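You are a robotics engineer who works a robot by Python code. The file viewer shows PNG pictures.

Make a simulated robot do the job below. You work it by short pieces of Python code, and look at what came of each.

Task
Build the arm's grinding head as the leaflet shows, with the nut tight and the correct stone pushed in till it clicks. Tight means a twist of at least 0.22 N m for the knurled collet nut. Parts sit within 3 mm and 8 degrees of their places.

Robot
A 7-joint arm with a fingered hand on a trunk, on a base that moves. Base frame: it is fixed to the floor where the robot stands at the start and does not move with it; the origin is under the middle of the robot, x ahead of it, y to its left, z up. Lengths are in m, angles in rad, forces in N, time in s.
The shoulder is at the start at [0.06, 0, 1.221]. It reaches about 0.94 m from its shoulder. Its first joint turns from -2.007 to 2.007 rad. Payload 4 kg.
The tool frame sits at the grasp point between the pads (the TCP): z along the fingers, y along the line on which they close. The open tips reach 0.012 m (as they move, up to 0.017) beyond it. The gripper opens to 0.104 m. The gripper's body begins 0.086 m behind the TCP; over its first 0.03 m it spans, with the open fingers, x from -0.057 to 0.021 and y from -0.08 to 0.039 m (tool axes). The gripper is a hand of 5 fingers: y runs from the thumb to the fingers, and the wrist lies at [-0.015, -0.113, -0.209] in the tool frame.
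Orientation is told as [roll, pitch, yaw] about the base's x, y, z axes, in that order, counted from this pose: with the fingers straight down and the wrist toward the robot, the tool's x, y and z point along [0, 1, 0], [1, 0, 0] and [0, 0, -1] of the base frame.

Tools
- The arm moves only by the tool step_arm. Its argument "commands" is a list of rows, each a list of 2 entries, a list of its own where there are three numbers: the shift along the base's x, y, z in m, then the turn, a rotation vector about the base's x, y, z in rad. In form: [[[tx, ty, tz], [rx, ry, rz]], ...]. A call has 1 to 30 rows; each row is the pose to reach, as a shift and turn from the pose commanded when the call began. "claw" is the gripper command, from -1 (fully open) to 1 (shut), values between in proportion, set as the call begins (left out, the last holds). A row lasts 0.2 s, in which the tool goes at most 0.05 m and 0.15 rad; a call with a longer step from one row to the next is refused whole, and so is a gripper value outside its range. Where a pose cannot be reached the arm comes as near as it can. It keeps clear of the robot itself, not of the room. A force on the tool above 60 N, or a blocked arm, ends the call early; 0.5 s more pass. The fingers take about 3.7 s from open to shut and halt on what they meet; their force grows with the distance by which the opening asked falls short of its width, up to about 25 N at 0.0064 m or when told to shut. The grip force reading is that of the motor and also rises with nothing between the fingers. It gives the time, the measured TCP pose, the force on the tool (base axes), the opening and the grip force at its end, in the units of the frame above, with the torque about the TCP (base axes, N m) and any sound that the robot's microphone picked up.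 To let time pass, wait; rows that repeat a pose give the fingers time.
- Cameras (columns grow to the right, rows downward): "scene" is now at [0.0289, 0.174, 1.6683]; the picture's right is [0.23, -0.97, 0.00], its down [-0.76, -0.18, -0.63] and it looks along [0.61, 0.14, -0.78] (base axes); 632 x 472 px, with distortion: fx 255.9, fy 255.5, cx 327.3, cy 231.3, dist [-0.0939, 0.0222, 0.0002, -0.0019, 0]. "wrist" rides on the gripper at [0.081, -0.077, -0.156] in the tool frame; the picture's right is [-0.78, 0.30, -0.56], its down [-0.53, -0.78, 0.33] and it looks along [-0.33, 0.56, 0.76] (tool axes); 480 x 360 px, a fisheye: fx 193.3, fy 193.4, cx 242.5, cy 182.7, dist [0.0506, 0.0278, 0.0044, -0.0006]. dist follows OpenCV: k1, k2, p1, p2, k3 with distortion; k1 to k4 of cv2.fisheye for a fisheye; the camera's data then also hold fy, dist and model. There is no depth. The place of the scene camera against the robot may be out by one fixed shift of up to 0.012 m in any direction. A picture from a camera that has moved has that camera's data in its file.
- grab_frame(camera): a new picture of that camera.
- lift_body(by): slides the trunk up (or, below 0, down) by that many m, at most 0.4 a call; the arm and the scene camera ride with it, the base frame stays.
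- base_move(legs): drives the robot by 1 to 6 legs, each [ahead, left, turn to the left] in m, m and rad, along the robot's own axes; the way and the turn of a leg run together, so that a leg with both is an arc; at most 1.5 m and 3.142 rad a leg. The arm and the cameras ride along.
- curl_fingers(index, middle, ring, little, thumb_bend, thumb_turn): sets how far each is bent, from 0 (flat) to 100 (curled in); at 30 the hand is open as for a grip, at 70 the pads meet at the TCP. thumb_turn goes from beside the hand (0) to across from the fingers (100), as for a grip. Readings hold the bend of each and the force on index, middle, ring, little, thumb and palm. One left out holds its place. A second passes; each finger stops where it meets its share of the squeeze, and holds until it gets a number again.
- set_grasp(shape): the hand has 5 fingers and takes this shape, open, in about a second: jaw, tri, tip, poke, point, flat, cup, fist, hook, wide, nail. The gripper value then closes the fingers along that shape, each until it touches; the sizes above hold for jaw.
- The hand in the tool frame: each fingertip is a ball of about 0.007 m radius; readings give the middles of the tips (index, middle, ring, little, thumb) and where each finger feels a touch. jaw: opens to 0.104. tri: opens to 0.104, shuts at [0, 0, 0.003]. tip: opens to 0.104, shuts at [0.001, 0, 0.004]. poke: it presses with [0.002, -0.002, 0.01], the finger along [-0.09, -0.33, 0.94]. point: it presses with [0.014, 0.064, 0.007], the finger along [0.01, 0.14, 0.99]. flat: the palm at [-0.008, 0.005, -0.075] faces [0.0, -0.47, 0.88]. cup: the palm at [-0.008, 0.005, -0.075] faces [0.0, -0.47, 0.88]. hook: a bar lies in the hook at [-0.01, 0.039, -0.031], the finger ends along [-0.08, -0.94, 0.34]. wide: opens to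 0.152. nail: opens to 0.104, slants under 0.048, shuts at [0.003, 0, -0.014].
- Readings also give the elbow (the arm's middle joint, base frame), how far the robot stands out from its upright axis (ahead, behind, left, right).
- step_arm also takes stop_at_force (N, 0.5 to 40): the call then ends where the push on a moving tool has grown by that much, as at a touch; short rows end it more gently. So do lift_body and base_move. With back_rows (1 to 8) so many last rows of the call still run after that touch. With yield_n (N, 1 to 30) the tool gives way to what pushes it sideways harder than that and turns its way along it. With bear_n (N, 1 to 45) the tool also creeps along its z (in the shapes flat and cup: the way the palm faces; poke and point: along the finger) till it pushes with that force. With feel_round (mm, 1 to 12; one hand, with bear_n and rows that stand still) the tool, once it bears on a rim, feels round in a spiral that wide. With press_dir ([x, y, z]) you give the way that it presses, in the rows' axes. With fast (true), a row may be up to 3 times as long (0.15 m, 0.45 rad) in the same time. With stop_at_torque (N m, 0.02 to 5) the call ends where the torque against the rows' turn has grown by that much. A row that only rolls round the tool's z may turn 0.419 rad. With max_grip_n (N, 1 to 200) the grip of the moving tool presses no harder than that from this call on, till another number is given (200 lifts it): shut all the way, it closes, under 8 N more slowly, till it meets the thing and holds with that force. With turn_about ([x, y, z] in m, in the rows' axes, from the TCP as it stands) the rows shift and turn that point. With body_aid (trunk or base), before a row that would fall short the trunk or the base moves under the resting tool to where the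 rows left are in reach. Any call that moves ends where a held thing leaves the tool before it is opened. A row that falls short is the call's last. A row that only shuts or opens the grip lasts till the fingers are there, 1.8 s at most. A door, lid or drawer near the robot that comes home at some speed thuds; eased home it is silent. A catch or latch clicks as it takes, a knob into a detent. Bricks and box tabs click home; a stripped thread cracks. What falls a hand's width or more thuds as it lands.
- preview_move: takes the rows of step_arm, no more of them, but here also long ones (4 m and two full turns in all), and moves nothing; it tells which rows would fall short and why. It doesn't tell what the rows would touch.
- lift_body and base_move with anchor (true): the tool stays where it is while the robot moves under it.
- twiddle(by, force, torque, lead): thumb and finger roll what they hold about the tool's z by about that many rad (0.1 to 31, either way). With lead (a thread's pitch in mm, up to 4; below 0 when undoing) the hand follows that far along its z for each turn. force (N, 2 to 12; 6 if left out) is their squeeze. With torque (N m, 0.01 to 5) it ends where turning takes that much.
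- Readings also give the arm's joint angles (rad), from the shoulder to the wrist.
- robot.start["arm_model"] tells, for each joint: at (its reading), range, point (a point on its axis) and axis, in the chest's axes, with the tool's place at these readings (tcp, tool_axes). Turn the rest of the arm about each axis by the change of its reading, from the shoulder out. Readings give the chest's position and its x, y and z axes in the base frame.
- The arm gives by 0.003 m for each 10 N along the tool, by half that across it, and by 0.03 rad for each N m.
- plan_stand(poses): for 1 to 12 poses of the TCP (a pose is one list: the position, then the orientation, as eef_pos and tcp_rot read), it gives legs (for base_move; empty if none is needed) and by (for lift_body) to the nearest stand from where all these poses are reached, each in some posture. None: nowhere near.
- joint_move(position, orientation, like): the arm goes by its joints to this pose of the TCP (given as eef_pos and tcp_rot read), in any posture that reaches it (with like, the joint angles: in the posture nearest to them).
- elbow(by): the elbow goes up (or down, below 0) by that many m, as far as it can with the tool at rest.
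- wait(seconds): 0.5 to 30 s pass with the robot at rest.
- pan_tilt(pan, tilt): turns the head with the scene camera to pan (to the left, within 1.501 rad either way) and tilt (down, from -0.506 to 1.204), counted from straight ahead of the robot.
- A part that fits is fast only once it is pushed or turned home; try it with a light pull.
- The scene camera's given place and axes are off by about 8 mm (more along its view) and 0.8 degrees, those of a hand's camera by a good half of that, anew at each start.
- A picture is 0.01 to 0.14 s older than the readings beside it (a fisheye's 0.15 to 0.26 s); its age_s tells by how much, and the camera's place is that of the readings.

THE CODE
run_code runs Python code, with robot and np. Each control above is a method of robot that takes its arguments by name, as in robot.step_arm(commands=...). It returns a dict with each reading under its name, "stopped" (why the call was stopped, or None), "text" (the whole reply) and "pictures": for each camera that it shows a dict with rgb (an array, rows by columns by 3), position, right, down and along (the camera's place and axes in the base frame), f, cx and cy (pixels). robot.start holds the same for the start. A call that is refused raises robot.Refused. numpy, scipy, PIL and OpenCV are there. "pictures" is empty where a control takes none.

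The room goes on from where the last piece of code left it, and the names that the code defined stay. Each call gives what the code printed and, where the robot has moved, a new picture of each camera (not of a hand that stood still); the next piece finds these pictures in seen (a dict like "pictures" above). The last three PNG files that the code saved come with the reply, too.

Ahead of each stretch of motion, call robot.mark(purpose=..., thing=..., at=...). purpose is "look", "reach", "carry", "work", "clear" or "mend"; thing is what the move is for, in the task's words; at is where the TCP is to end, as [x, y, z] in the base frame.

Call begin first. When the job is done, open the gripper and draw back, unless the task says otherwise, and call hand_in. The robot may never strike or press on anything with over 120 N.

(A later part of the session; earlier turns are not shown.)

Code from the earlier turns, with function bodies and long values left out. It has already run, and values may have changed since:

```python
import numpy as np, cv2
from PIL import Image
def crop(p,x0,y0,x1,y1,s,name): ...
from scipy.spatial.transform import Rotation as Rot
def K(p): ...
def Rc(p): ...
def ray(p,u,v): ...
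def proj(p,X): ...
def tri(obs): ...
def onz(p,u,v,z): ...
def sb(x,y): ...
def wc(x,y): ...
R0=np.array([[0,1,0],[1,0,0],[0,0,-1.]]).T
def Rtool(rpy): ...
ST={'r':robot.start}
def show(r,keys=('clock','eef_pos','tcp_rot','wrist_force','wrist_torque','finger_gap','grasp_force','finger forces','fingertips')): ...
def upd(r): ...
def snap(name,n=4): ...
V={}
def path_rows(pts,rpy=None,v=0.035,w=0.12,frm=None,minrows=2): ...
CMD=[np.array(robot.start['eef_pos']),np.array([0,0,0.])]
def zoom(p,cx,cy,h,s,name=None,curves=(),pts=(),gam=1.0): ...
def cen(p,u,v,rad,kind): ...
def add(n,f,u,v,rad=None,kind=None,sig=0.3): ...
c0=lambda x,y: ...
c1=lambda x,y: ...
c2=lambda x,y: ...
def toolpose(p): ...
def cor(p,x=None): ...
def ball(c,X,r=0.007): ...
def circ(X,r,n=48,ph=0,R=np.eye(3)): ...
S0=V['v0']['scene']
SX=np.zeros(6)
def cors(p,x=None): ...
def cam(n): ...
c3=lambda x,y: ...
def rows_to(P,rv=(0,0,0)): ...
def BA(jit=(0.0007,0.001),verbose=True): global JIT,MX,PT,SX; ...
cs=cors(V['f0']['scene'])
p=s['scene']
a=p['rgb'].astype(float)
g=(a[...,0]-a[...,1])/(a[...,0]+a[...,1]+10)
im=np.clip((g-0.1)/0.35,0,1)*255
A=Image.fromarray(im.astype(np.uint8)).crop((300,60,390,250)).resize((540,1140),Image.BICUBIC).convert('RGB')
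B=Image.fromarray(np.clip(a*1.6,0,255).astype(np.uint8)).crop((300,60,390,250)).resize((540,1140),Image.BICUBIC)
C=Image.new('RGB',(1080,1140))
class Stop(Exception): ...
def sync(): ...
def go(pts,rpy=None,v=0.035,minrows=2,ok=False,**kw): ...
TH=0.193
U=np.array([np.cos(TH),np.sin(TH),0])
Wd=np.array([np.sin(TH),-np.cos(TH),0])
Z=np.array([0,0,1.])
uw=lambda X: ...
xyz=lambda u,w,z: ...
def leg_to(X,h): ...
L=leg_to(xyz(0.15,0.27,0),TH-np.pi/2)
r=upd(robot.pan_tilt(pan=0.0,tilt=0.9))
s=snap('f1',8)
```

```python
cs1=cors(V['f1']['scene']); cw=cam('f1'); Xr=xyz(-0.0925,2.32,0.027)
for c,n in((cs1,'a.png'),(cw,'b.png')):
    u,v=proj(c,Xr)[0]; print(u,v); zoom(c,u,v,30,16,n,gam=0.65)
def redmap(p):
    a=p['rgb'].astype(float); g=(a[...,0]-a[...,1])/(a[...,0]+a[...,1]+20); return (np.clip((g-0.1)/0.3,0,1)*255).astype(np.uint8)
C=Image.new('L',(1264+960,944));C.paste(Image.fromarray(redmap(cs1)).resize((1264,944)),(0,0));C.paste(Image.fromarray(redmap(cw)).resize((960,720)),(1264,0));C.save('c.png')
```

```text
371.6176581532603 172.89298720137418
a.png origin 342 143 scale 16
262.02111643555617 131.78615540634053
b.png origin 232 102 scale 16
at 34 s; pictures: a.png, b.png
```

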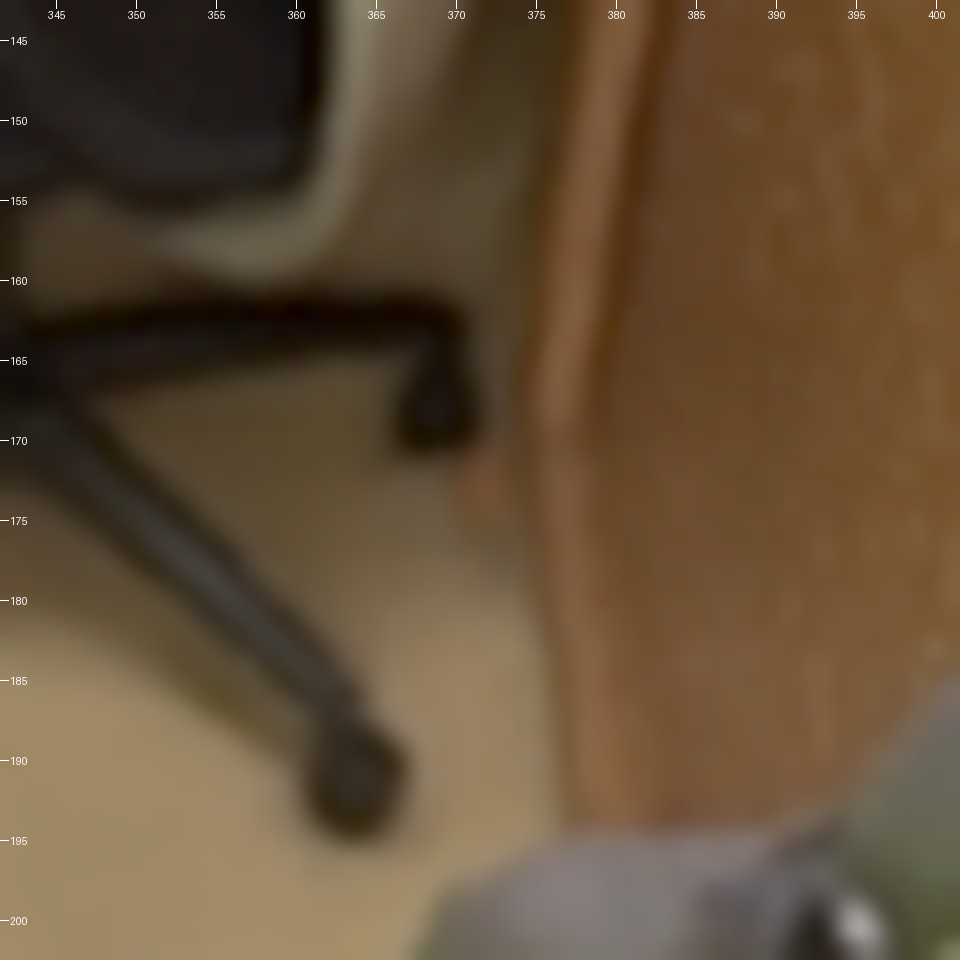

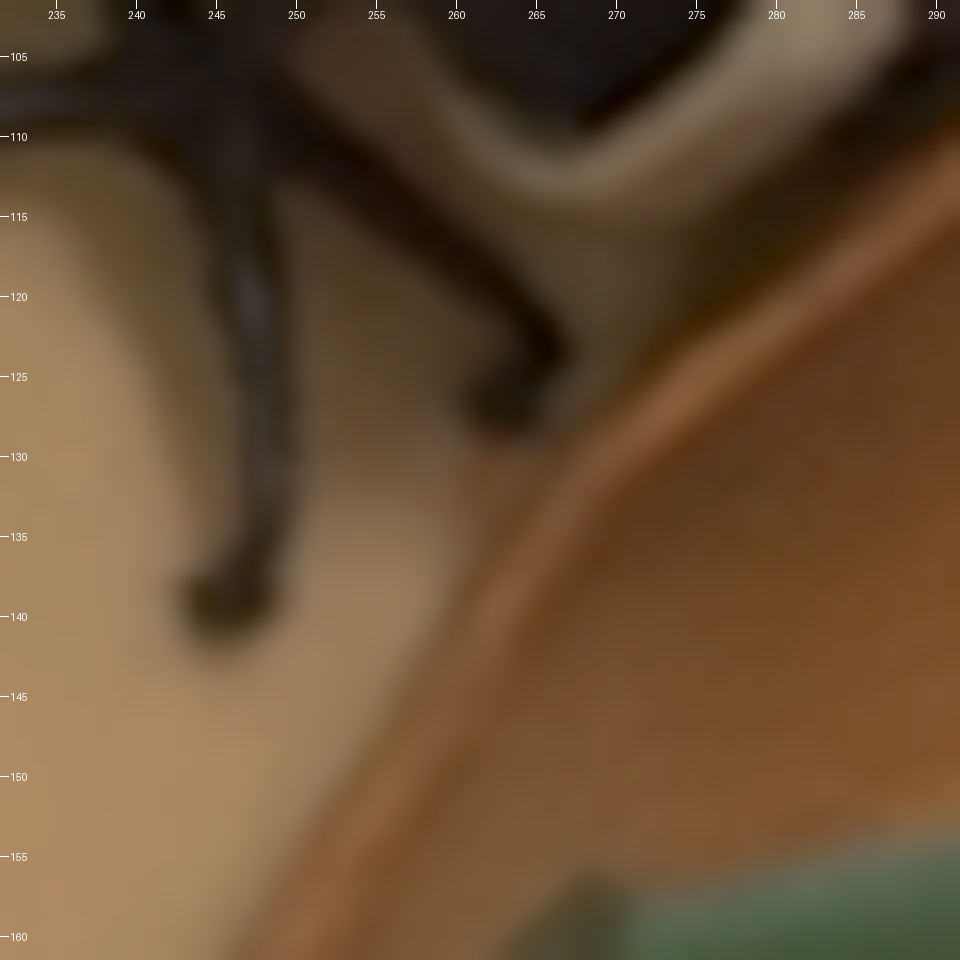

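```python
f0=lambda x,y:(cs,x/2-.5,y/2-.5); f1=lambda x,y:(cs1,x/2-.5,y/2-.5); w1=lambda x,y:(cw,x/2.5-.5,y/2.5-.5)
for nm,o in dict(top_near=[f0(517,351),f1(596,583),w1(295,445)],top_far=[f0(571,146),f1(619,325),w1(566,201)],foot=[f0(537,416),f1(601,628),w1(297,487)],ward=[f0(704,487),f1(803,703),w1(445,707)],
  castR=[f0(685,219),f1(728,383),w1(615,349)],castL=[f0(607,223),f1(648,391),w1(539,293)],castFar=[f0(703,177),f1(738,337),w1(658,317)],adapter=[f0(585,230),f1(624,400),w1(512,280)],
  ring=[(cs,353.5,93.3),(cs1,371.6,173),(cw,262,131.8)],wardend=[(cs1,375,168),(cw,267,130)],hub=[f0(643,168),f1(680,335),w1(612,270)],backtop=[f1(752,180),w1(808,200)],bar=[f0(667,145),f1(716,317),w1(667,282)],armrest=[f0(596,78),f1(645,261),w1(643,168)]).items():
    X,e=tri(o); print(nm,uw(X),e)
for uv in [(803,703),(790,600),(775,500),(753,390),(750,350)]: print(uw(onz(*f1(*uv),0)))
print(uw(np.r_[ST['r']['robot x, y, heading'][:2],0]))
crop(cs1,290,40,400,210,7,'a.png')
a=(255*(cw['rgb']/255.)**0.6).astype(np.uint8); crop(a,190,30,360,170,7,'b.png')
```

```text
top_near [0.4875 0.8687 0.4351] [0.0021, 0.0067, 0.0047]
top_far [0.4816 1.8956 0.4724] [0.0028, 0.0025, 0.0051]
foot [0.518  0.9046 0.0119] [0.0053, 0.0063, 0.0062]
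ward [-0.1171  0.6651 -0.0039] [0.0044, 0.002, 0.0031]
castR [0.017  2.0272 0.0492] [0.0004, 0.0031, 0.0033]
castL [0.3789 1.9622 0.0605] [0.0023, 0.002, 0.0026]
castFar [-0.0604  2.3629  0.0546] [0.0008, 0.002, 0.0019]
adapter [0.4868 1.949  0.0259] [0.0008, 0.0046, 0.0052]
ring [-0.089   2.3051  0.0365] [0.0022, 0.0011, 0.0012]
wardend [-0.1176  2.332   0.0804] [0.0035, 0.0035]
hub [0.2318 2.2212 0.1745] [0.0039, 0.0021, 0.0028]
backtop [0.0155 2.0003 0.9633] [0.0109, 0.0109]
bar [0.0997 1.9504 0.4653] [0.0106, 0.009, 0.0134]
armrest [0.3809 2.0298 0.6615] [0.0034, 0.0026, 0.0042]
[-0.1181  0.6638  0.    ]
[-0.1243  1.0019  0.    ]
[-0.126   1.4173  0.    ]
[-0.1077  2.0371  0.    ]
[-0.1258  2.3285 -0.    ]
[0.1477 0.2646 0.    ]
at 34 s; pictures: a.png, b.png
```

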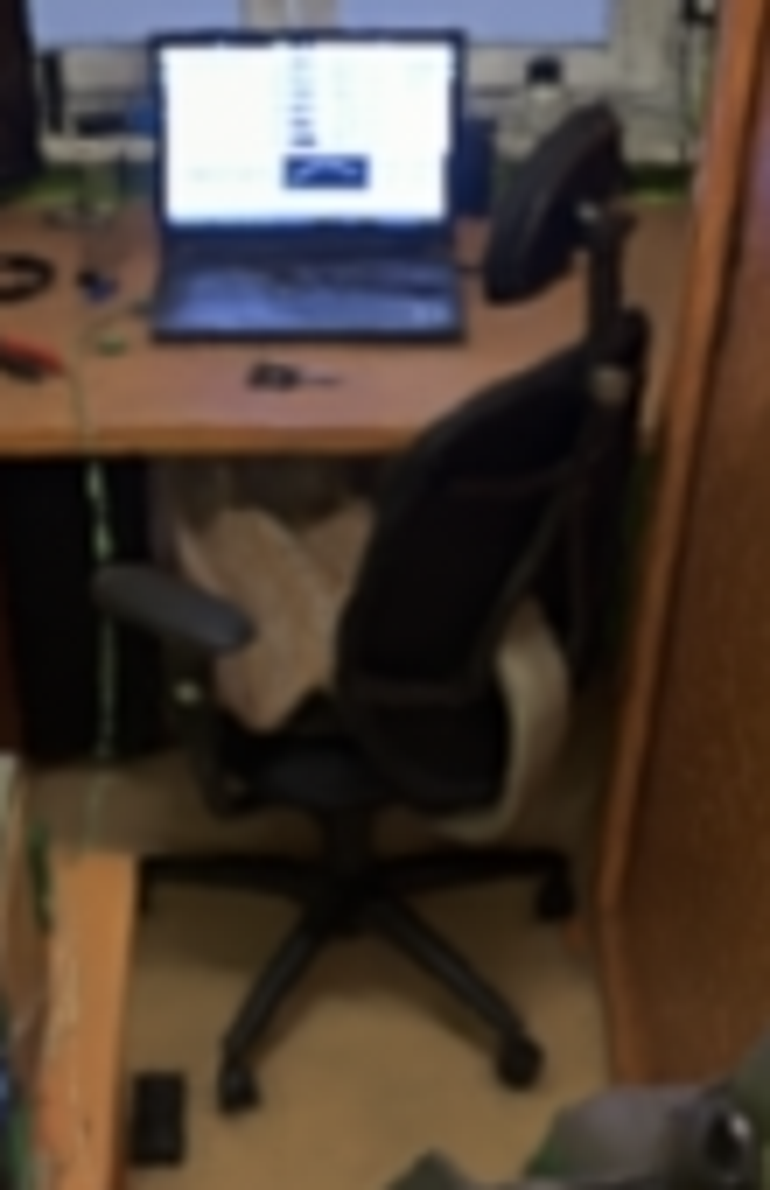

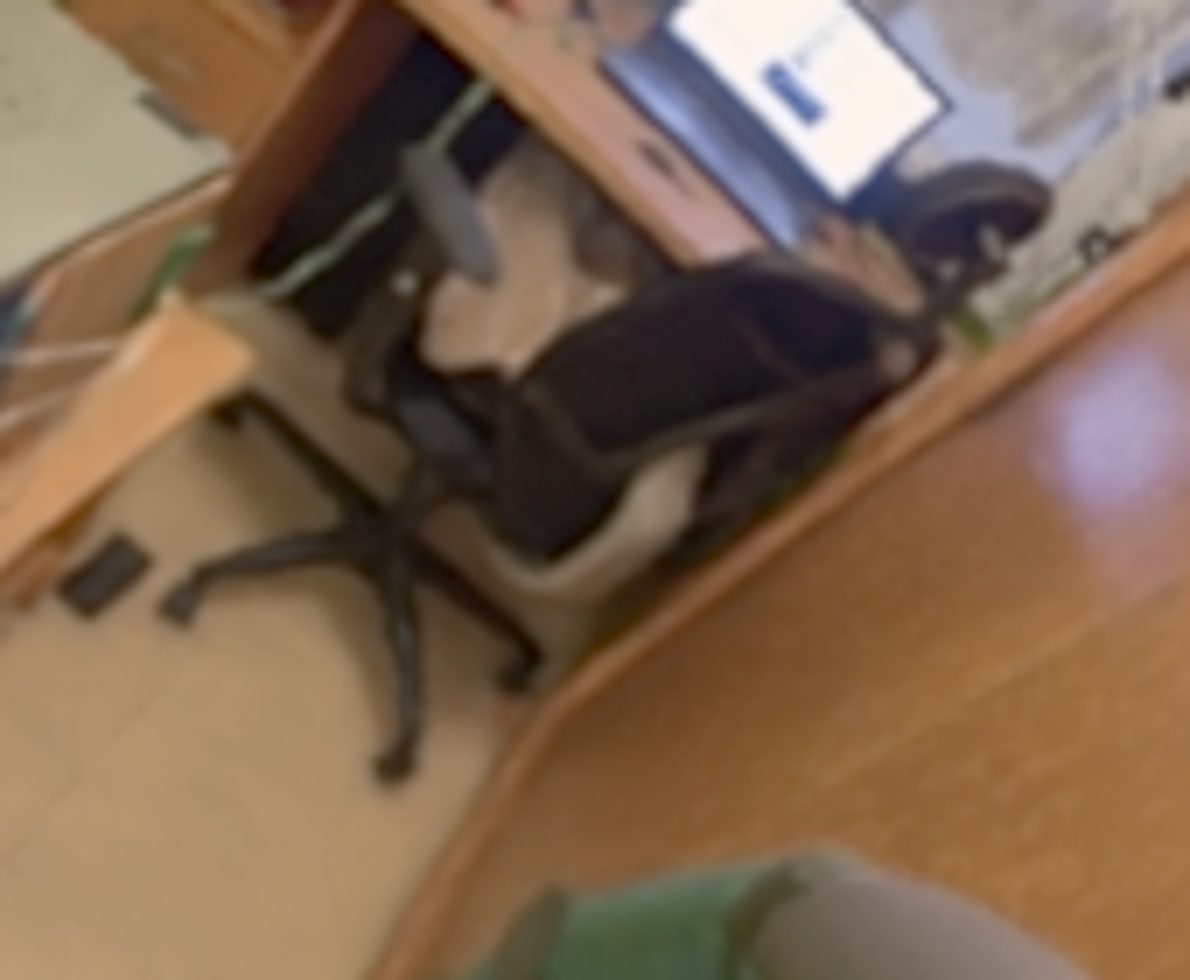

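```python
HD=TH-np.pi/2
def base_uw(): 
    r=ST['r']; b=r['robot x, y, heading']; ca=np.array(r['chest axes']); return uw(np.r_[b[:2],0])[:2],uw(np.array(r['chest position'])),b[2]-HD,np.arctan2(ca[0,1],ca[0,0])-HD
L=leg_to(xyz(0.19,0.42,0),HD); print(L)
r=upd(robot.base_move(legs=[L])); print(r['text'].split('robot x')[1],r['stopped']); print(base_uw())
AM=robot.start['arm_model']
def FK(q):
    T=np.eye(4); pts=[]
    for i in range(7):
        p=np.array(AM['point'][i]); a=np.array(AM['axis'][i]); a=a/np.linalg.norm(a)
        pts.append(T[:3,:3]@p+T[:3,3])
        R=Rot.from_rotvec(a*(q[i]-AM['at'][i])).as_matrix(); M=np.eye(4); M[:3,:3]=R; M[:3,3]=p-R@p; T=T@M
    return T[:3,:3]@AM['tcp']+T[:3,3], T[:3,:3]@np.array(AM['tool_axes']).T, np.array(pts)
t,R,pts=FK(r['joint angles']); ca=np.array(r['chest axes']).T
print(ca@t+r['chest position'],r['eef_pos'],ca@pts[3]+r['chest position'],r['elbow'])
s=snap('f2')
```

```text
[0.1556080857932147, 0.0414001417177189, -0.011796326794896395]
, y, heading: [0.2715, -0.3738, -1.375]
stands out: [0.512, 0.276, 0.276, 0.276]
chest position: [0.2702, -0.3745, 1.2205]
chest axes: [[0.1903, -0.9817, -0.0009], [0.9817, 0.1903, -0.0008], [0.001, -0.0008, 1.0]]
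head pan, tilt: [0.0, 0.901] None
(array([0.1948, 0.4189]), array([0.1934, 0.4194, 1.2205]), 0.0027963267948964976, np.float64(-0.001527333155110222))
[ 0.4    -0.7963  1.1516] [0.4013, -0.7969, 1.1517] [ 0.2665 -0.4253  1.5702] [0.2659, -0.427, 1.5717]
at 35 s; pictures: scene, wrist
```

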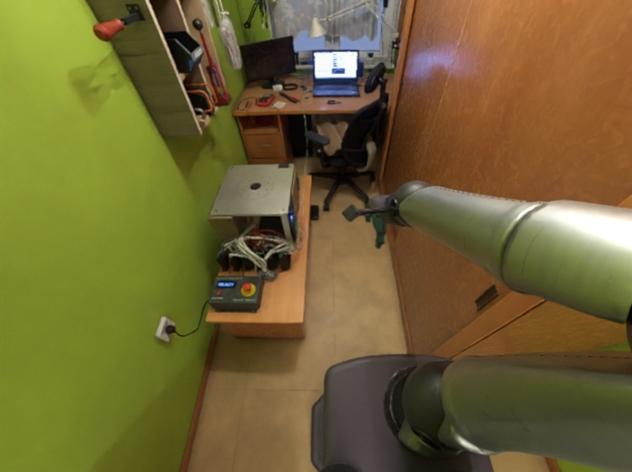

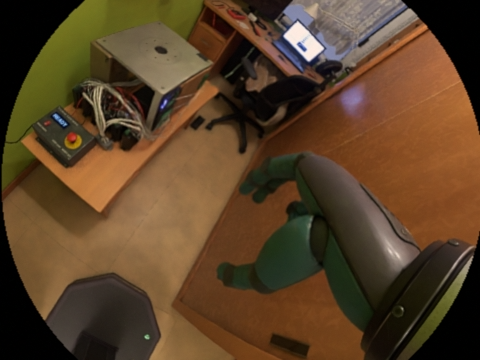

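```python
r=upd(robot.base_move(legs=[[0.5,-0.004,0.0]])); print(r['clock'],r['text'].split('robot x')[1],r['stopped']); print(base_uw())
s=snap('f3',8)
for c,n in((cors(s['scene']),'a.png'),(cam('f3'),'b.png')):
    u,v=proj(c,Xr)[0]; print(u,v); zoom(c,u,v,30,16,n,gam=0.65)
```

```text
38.5 , y, heading: [0.3598, -0.8653, -1.38]
stands out: [0.511, 0.276, 0.276, 0.276]
chest position: [0.3618, -0.8673, 1.2213]
chest axes: [[0.1883, -0.9821, 0.0], [0.9821, 0.1883, -0.0006], [0.0006, 0.0001, 1.0]]
head pan, tilt: [0.0, 0.901] None
(array([0.1872, 0.9182]), array([0.1887, 0.9206, 1.2213]), -0.002203673205103396, np.float64(-0.003566929748897607))
381.4990432595699 222.8758223824323
a.png origin 351 193 scale 16
239.33627721662617 173.02711253227525
b.png origin 209 143 scale 16
at 39 s; pictures: scene, wrist, a.png, b.png
```

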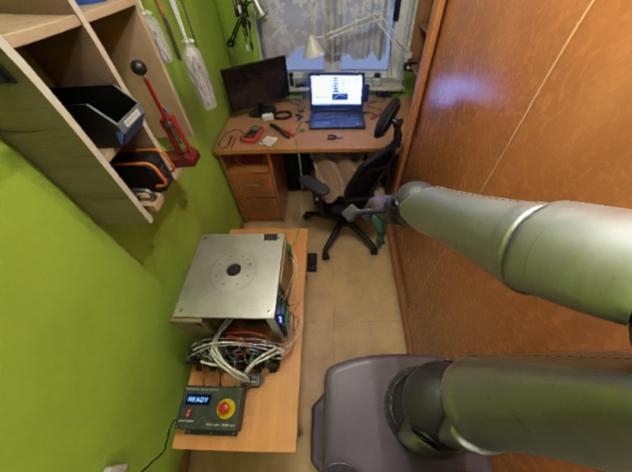

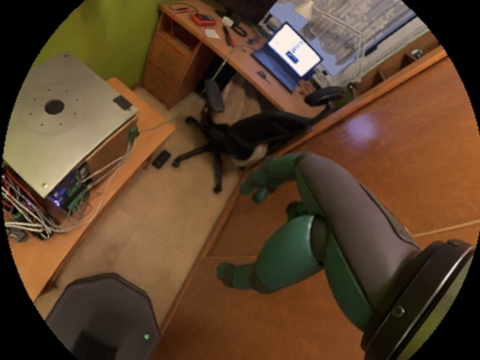

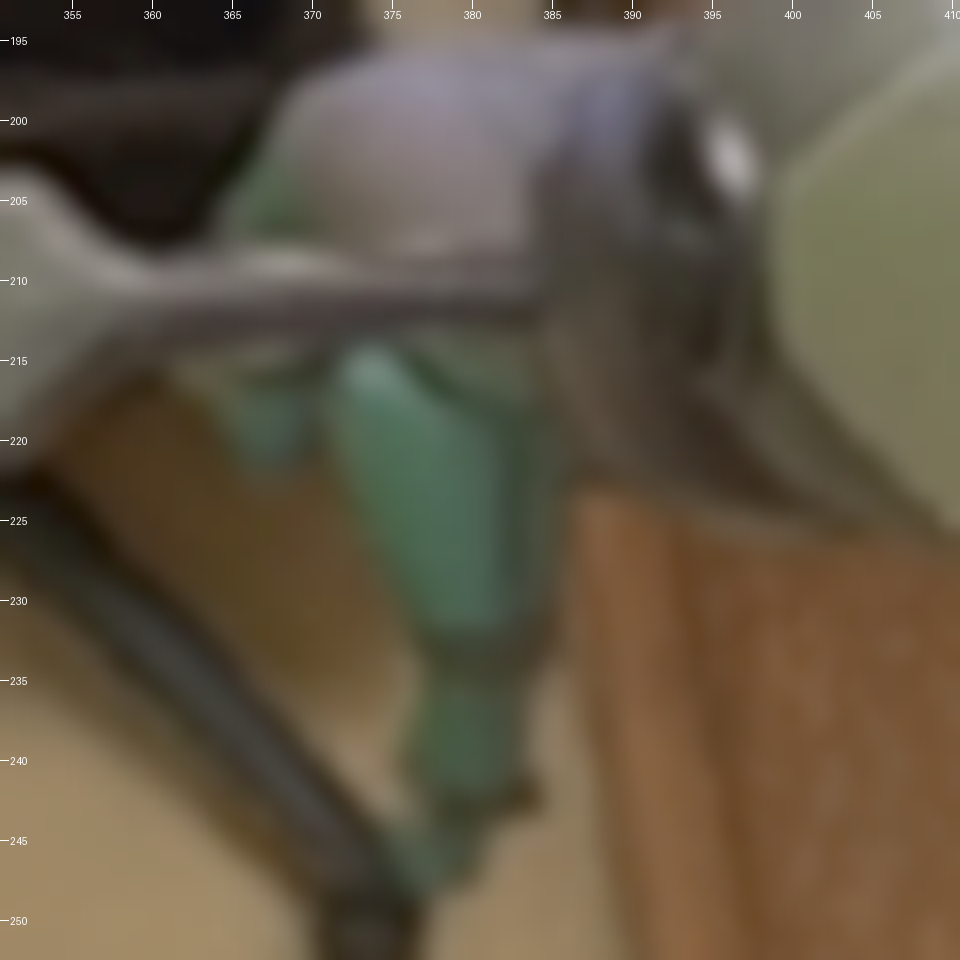

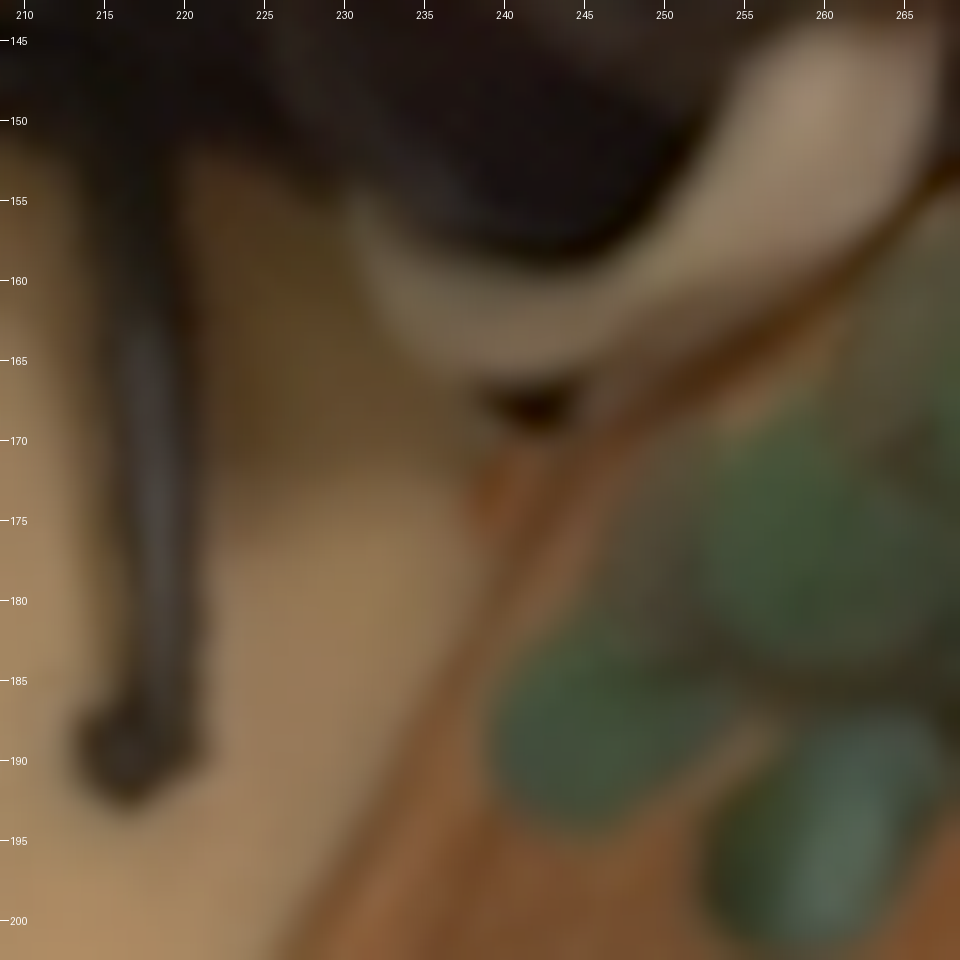

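```python
r=upd(robot.lift_body(by=-0.4)); print(r['stopped'],r['trunk travel left (down, up)'])
s=snap('f4',8)
if r['stopped'] is None:
    r=upd(robot.lift_body(by=-0.395)); print(r['text'])
    r=upd(robot.pan_tilt(pan=-0.15,tilt=0.6))
    s=snap('f5',8)
g=lambda p,ga=0.65:(255*(p['rgb']/255.)**ga).astype(np.uint8)
crop(g(V['f4']['scene']),270,20,430,220,6,'a.png'); crop(g(V['f4']['wrist']),170,20,350,180,6,'b.png'); crop(g(V['f5']['scene']),220,60,420,300,5,'c.png')
```

```text
None [-0.401, 0.589]
clock: 49.5
eef_pos: [0.4904, -1.2899, 0.3571]
tcp_rot: [-0.004, 0.003, -1.279]
wrist_force: [0.7, 0.0, 0.8]
wrist_torque: [-0.04, -0.02, 0.03]
finger_gap: 0.0685
grasp_force: 0.1
shape: tri
bend: [44.0, 44.0, 95.0, 96.0, 44.0, 99.0]
finger forces: [0.1, 0.0, 0.1, 0.1, 0.0, 0.0]
fingertips: [[0.0079, 0.0404, 0.004], [-0.0092, 0.0406, 0.0048], [-0.0249, -0.0069, -0.0553], [-0.0359, -0.0073, -0.0614], [-0.0005, -0.0422, 0.0037]]
joint angles: [-0.929, -0.052, -0.826, 2.246, -0.115, 0.288, 0.086]
elbow: [0.3552, -0.9229, 0.777]
trunk travel left (down, up): [-0.006, 0.984]
robot x, y, heading: [0.3599, -0.8655, -1.382]
stands out: [0.511, 0.276, 0.276, 0.276]
chest position: [0.3612, -0.8679, 0.4251]
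chest axes: [[0.1882, -0.9821, -0.0006], [0.9821, 0.1882, -0.0007], [0.0008, -0.0005, 1.0]]
head pan, tilt: [0.0, 0.901]
at 51 s; pictures: scene, wrist, a.png, b.png, c.png
```

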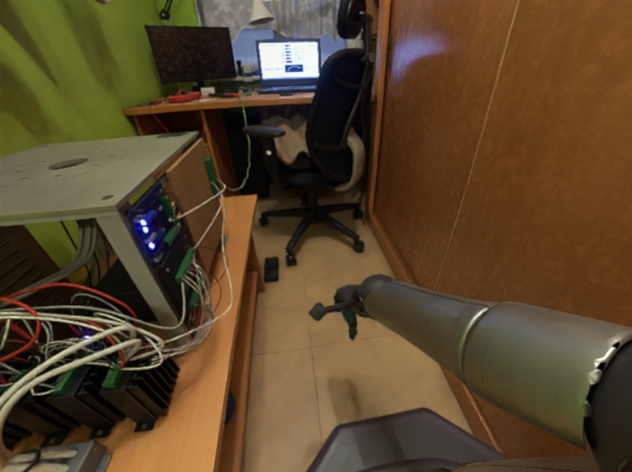

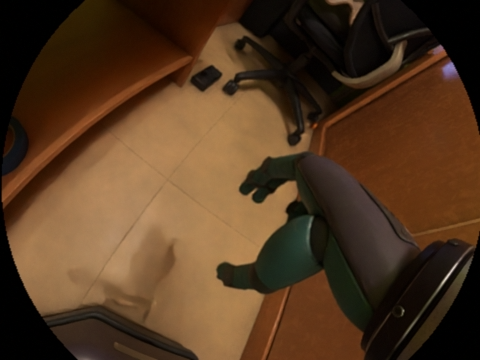

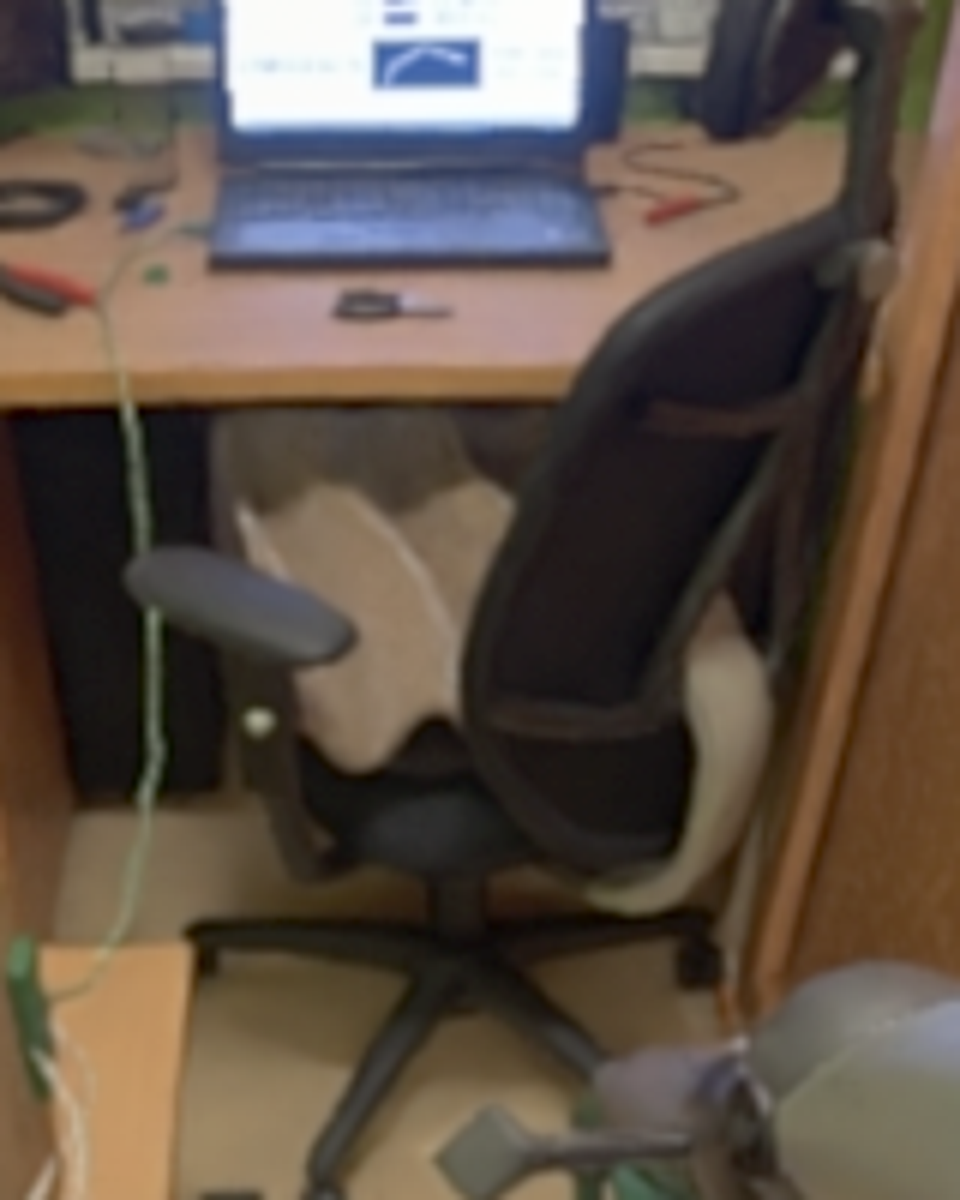

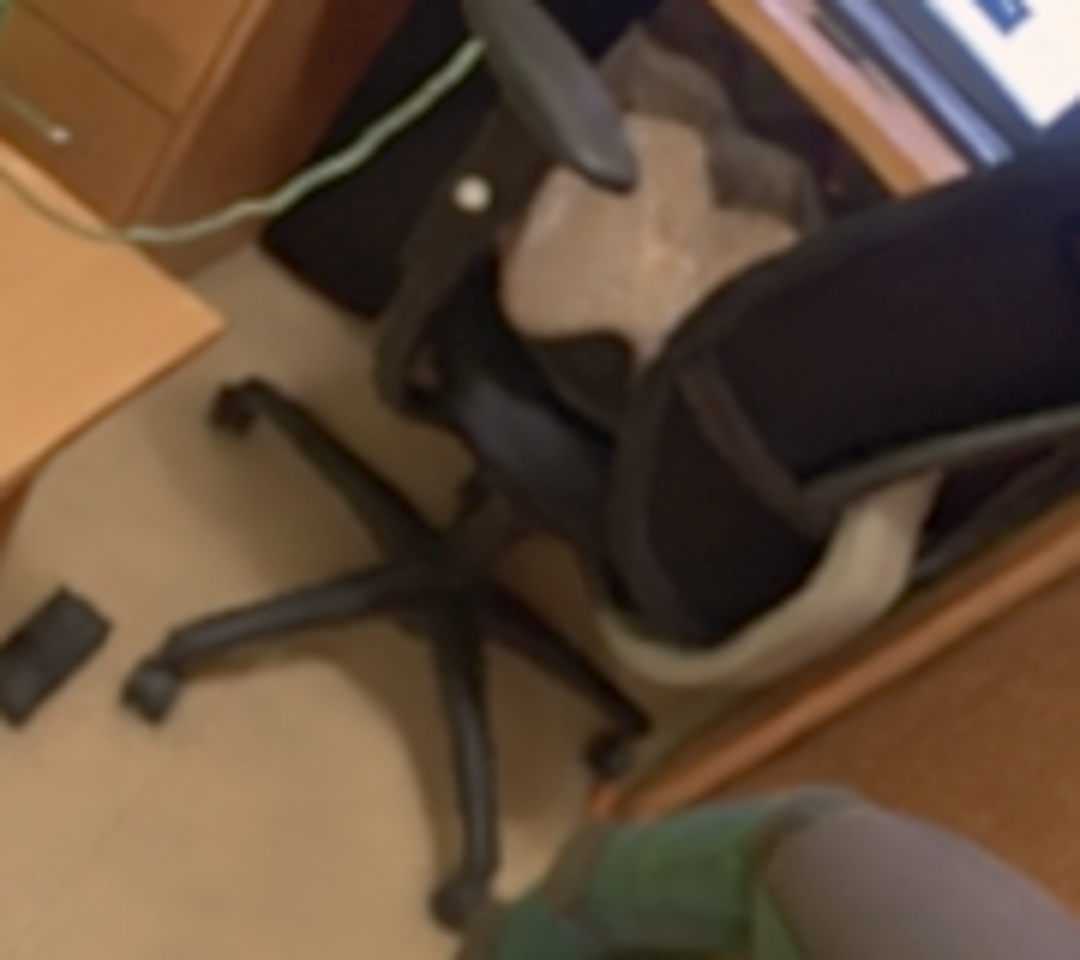

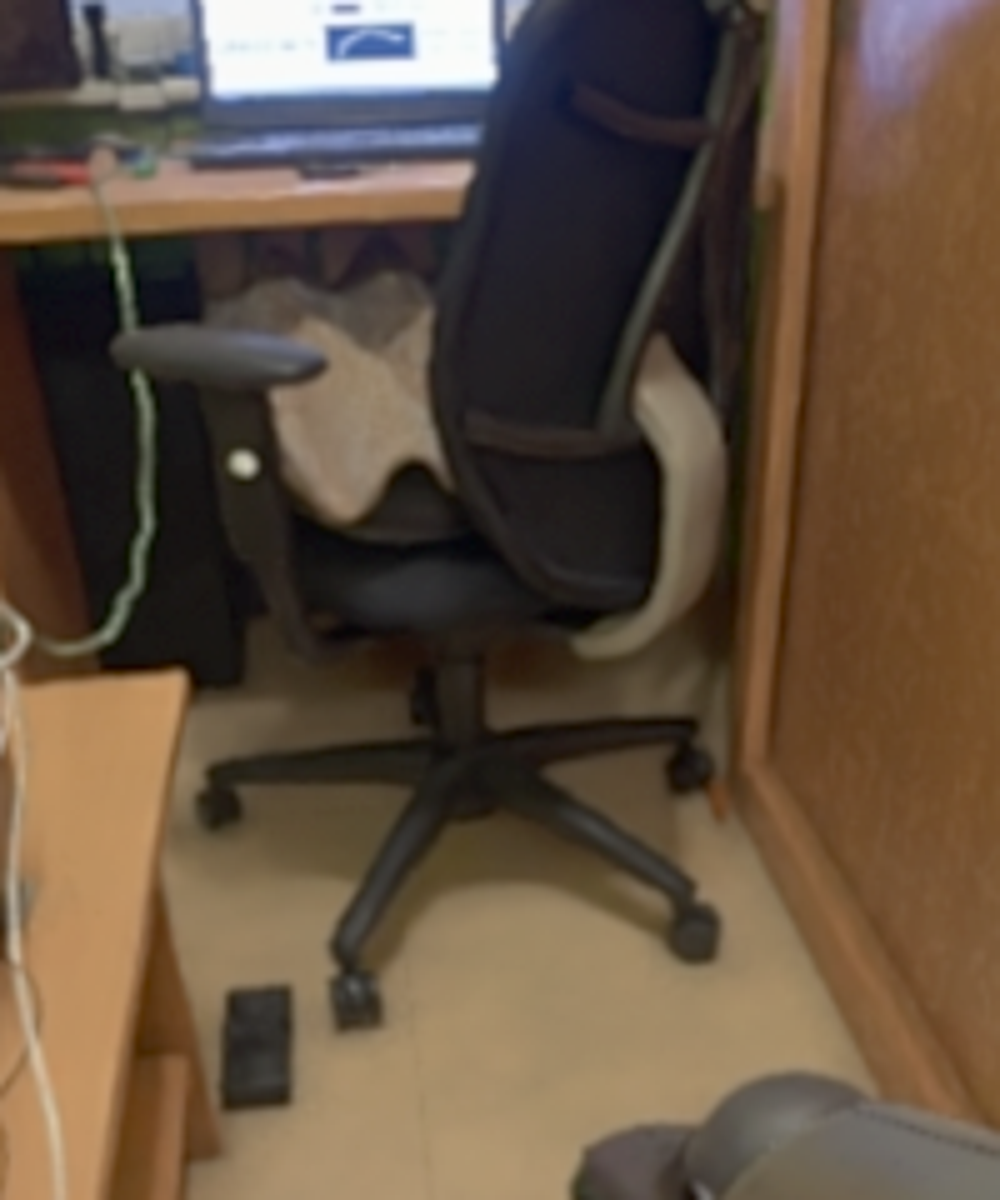

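```python
s4=cors(V['f4']['scene']); w4=cam('f4'); s5=cors(V['f5']['scene']); w5=cam('f5')
A=lambda x,y:(s4,270+x/6-.5,20+y/6-.5); B=lambda x,y:(w4,170+x/6-.5,20+y/6-.5); C=lambda x,y:(s5,220+x/5-.5,60+y/5-.5)
for nm,o in dict(button=[A(259,720),B(471,192),C(243,464)],castFar=[A(697,965),B(608,755),C(690,770)],legFarEnd=[A(705,915),B(645,720),C(692,722)],castR=[B(460,903),C(694,932)],legREnd=[B(483,865),C(685,888)],
  castL=[B(150,692),C(355,998)],hub=[A(458,950),B(455,570),C(465,750)],colTop=[A(456,875),B(512,505),C(460,650)],barStart=[A(585,890),B(600,610),C(572,640)],barLow=[A(640,910),B(660,675),C(615,655)],barBack=[A(770,710),B(905,590),C(727,480)],
  seatside=[A(420,830),B(500,430),C(415,595)],ring=[A(730,1008),B(600,800),C(718,800)],wardend=[A(752,1005),B(630,795),C(750,765)],tablecorner=[A(193,943),B(225,323),C(188,671)]).items():
    X,e=tri(o); print(nm,uw(X),e)
for uv in [(735,810),(800,935),(880,1085)]: print(uw(onz(*C(*uv),0)))
crop(g(w5),210,10,410,170,6,'a.png'); zoom(w5,314,124,20,24,'b.png',gam=0.7); zoom(s5,363,219,20,24,'c.png',gam=0.7)
```

```text
button [0.4244 2.0756 0.5615] [0.0022, 0.0056, 0.0035]
castFar [-0.0825  2.4182  0.0064] [0.0042, 0.0047, 0.0038]
legFarEnd [-0.0849  2.4417  0.0675] [0.0047, 0.0076, 0.0065]
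castR [-0.0063  2.0818 -0.0066] [0.0001, 0.0001]
legREnd [0.0056 2.0991 0.0438] [0.0026, 0.0026]
castL [ 0.3819  2.0316 -0.0089] [0.0017, 0.0017]
hub [0.2285 2.3022 0.1341] [0.0073, 0.0105, 0.0035]
colTop [0.2414 2.1961 0.3146] [0.0059, 0.0075, 0.0059]
barStart [0.1294 2.126  0.3475] [0.0028, 0.004, 0.0012]
barLow [0.0798 2.0864 0.3568] [0.0047, 0.022, 0.0177]
barBack [-0.0324  2.1836  0.5103] [0.0085, 0.0335, 0.0262]
seatside [0.2881 2.1428 0.4008] [0.0029, 0.0092, 0.0065]
ring [-0.1112  2.3637 -0.0127] [0.0067, 0.0071, 0.0007]
wardend [-0.0898  2.2289  0.1226] [0.0128, 0.0231, 0.0144]
tablecorner [0.4834 1.9564 0.4271] [0.0029, 0.0062, 0.0033]
[-0.1211  2.3167  0.    ]
[-0.1208  2.0483  0.    ]
[-0.1233  1.8047  0.    ]
b.png origin 294 104 scale 24
c.png origin 343 199 scale 24
at 51 s; pictures: a.png, b.png, c.png
```

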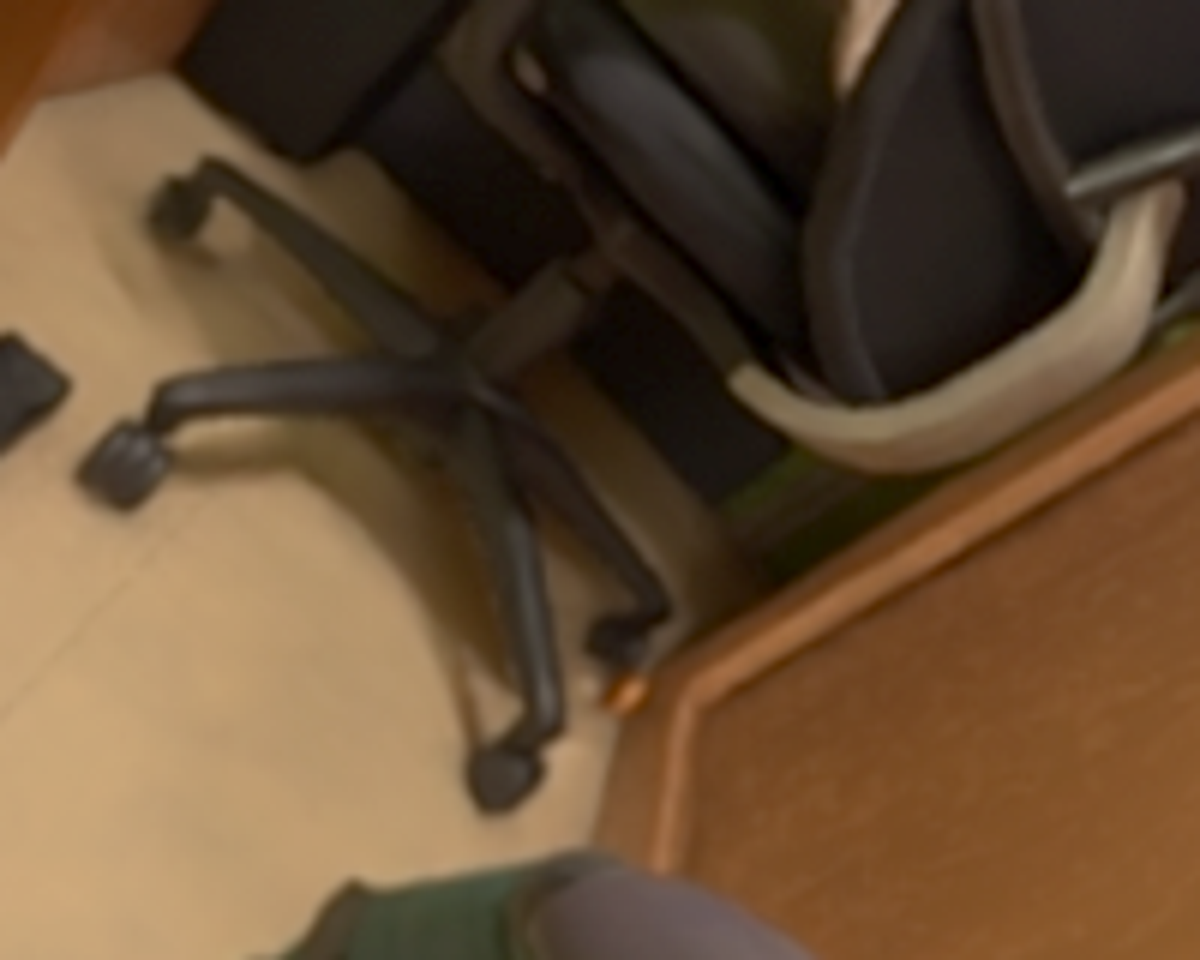

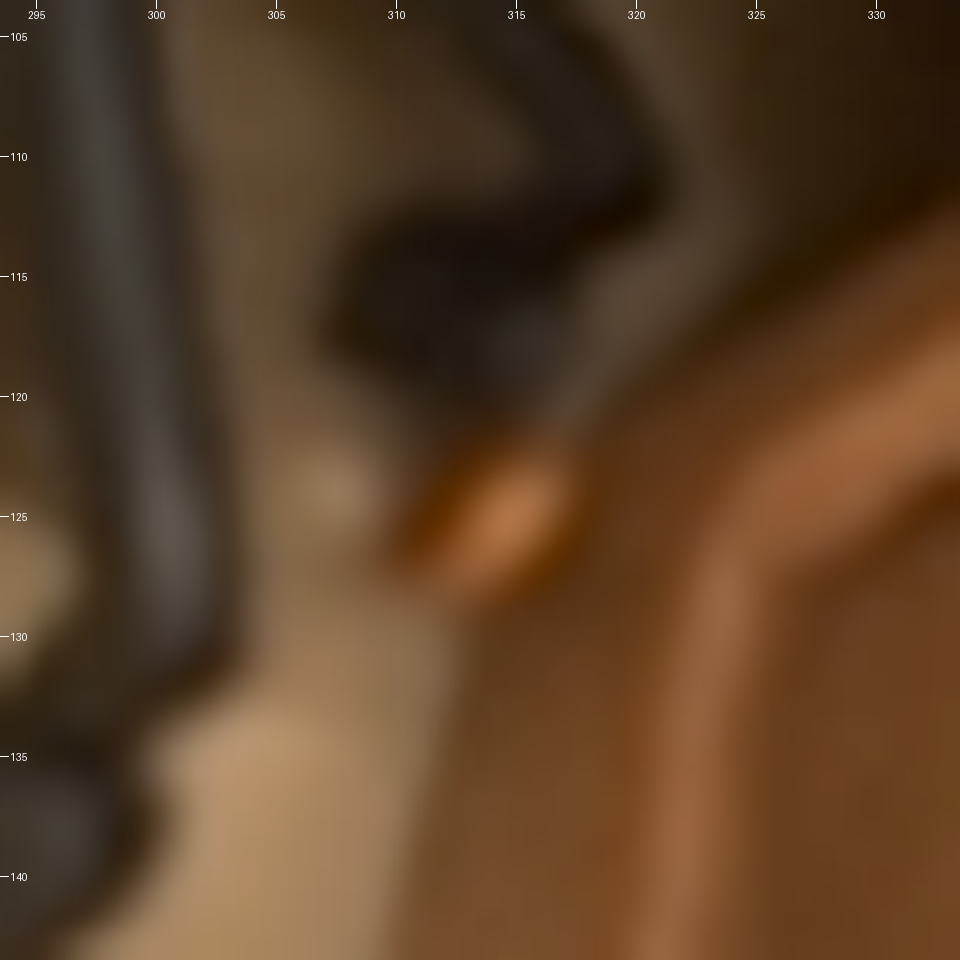

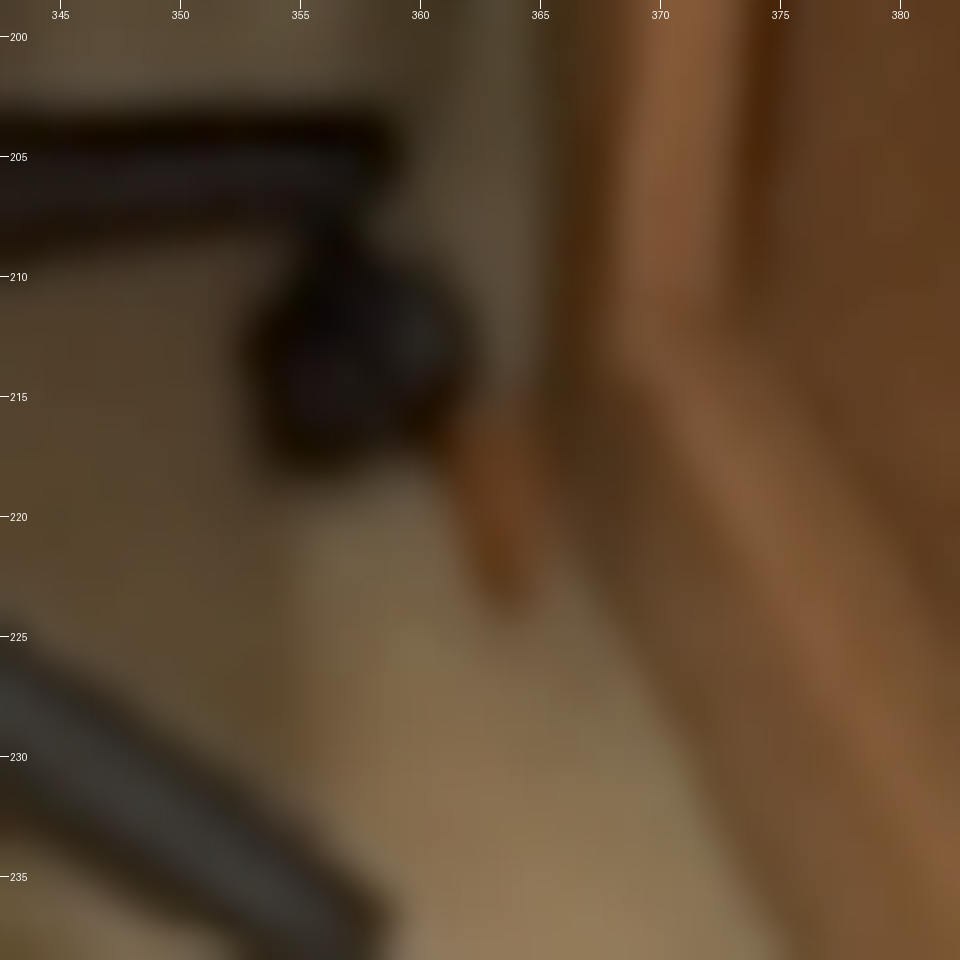

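```python
def cors2(p):
    q=cors(p); q['position']=p['position']+Rc(p)@Rc(S0).T@SX[:3]; return q
s4=cors2(V['f4']['scene']); s5=cors2(V['f5']['scene'])
D=lambda x,y:(w5,210+x/6-.5,10+y/6-.5)
for nm,o in dict(castFar=[A(697,965),B(608,755),C(690,770),D(618,640)],legFarEnd=[A(705,915),B(645,720),C(692,722),D(664,608)],castR=[B(460,903),C(694,932),D(505,772)],legREnd=[B(483,865),C(685,888),D(552,728)],
  castL=[B(150,692),C(355,998),D(125,465)],hub=[A(458,950),B(455,570),C(465,750),D(470,375)],colTop=[B(512,505),C(460,650),D(580,275)],barStart=[A(585,890),B(600,610),C(572,640),D(738,375)],barLow=[B(680,685),C(635,650),D(870,468)],barBack=[B(905,590),C(727,480),D(1150,320)],
  ring=[A(730,1008),B(600,800),C(718,800),(w5,313.9,125)],wardend=[C(750,765),D(695,700)]).items():
    X,e=tri(o); print(nm,uw(X),e)
for o in [A(730,1008),B(600,800),C(718,800),(w5,313.9,125)]: print(uw(onz(*o,0.027)))
for uv in [(617,730),(590,840)]: print(uw(onz(*D(*uv),0)))
print(uw(w5['position']),uw(s5['position']))
```

```text
castFar [-0.0786  2.3975  0.0302] [0.0021, 0.005, 0.0093, 0.0068]
legFarEnd [-0.0861  2.4331  0.0805] [0.0028, 0.0095, 0.0109, 0.0029]
castR [0.0031 2.052  0.031 ] [0.0036, 0.0079, 0.0051]
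legREnd [0.0148 2.0598 0.0863] [0.008, 0.0082, 0.0003]
castL [0.3752 1.9922 0.0383] [0.0044, 0.0094, 0.0055]
hub [0.2264 2.2904 0.1492] [0.0064, 0.0062, 0.0089, 0.0106]
colTop [0.2322 2.2626 0.2847] [0.0067, 0.0135, 0.0069]
barStart [0.1234 2.1337 0.3487] [0.0049, 0.0064, 0.0066, 0.0039]
barLow [0.0612 2.0463 0.3921] [0.0124, 0.0181, 0.0113]
barBack [0.0159 2.0473 0.5717] [0.0266, 0.0368, 0.0149]
ring [-0.0997  2.3206  0.0305] [0.0084, 0.0107, 0.0056, 0.0044]
wardend [-0.1318  2.2929  0.0951] [0.0026, 0.0026]
[-0.1092  2.3224  0.027 ]
[-0.0902  2.3249  0.027 ]
[-0.1062  2.3227  0.027 ]
[-0.1019  2.3359  0.027 ]
[-0.123   2.3177  0.    ]
[-0.1205  2.1286  0.    ]
[0.3075 1.2864 0.5061] [0.3229 0.9816 0.8913]
at 51 s; pictures: none, as the robot has not moved
```

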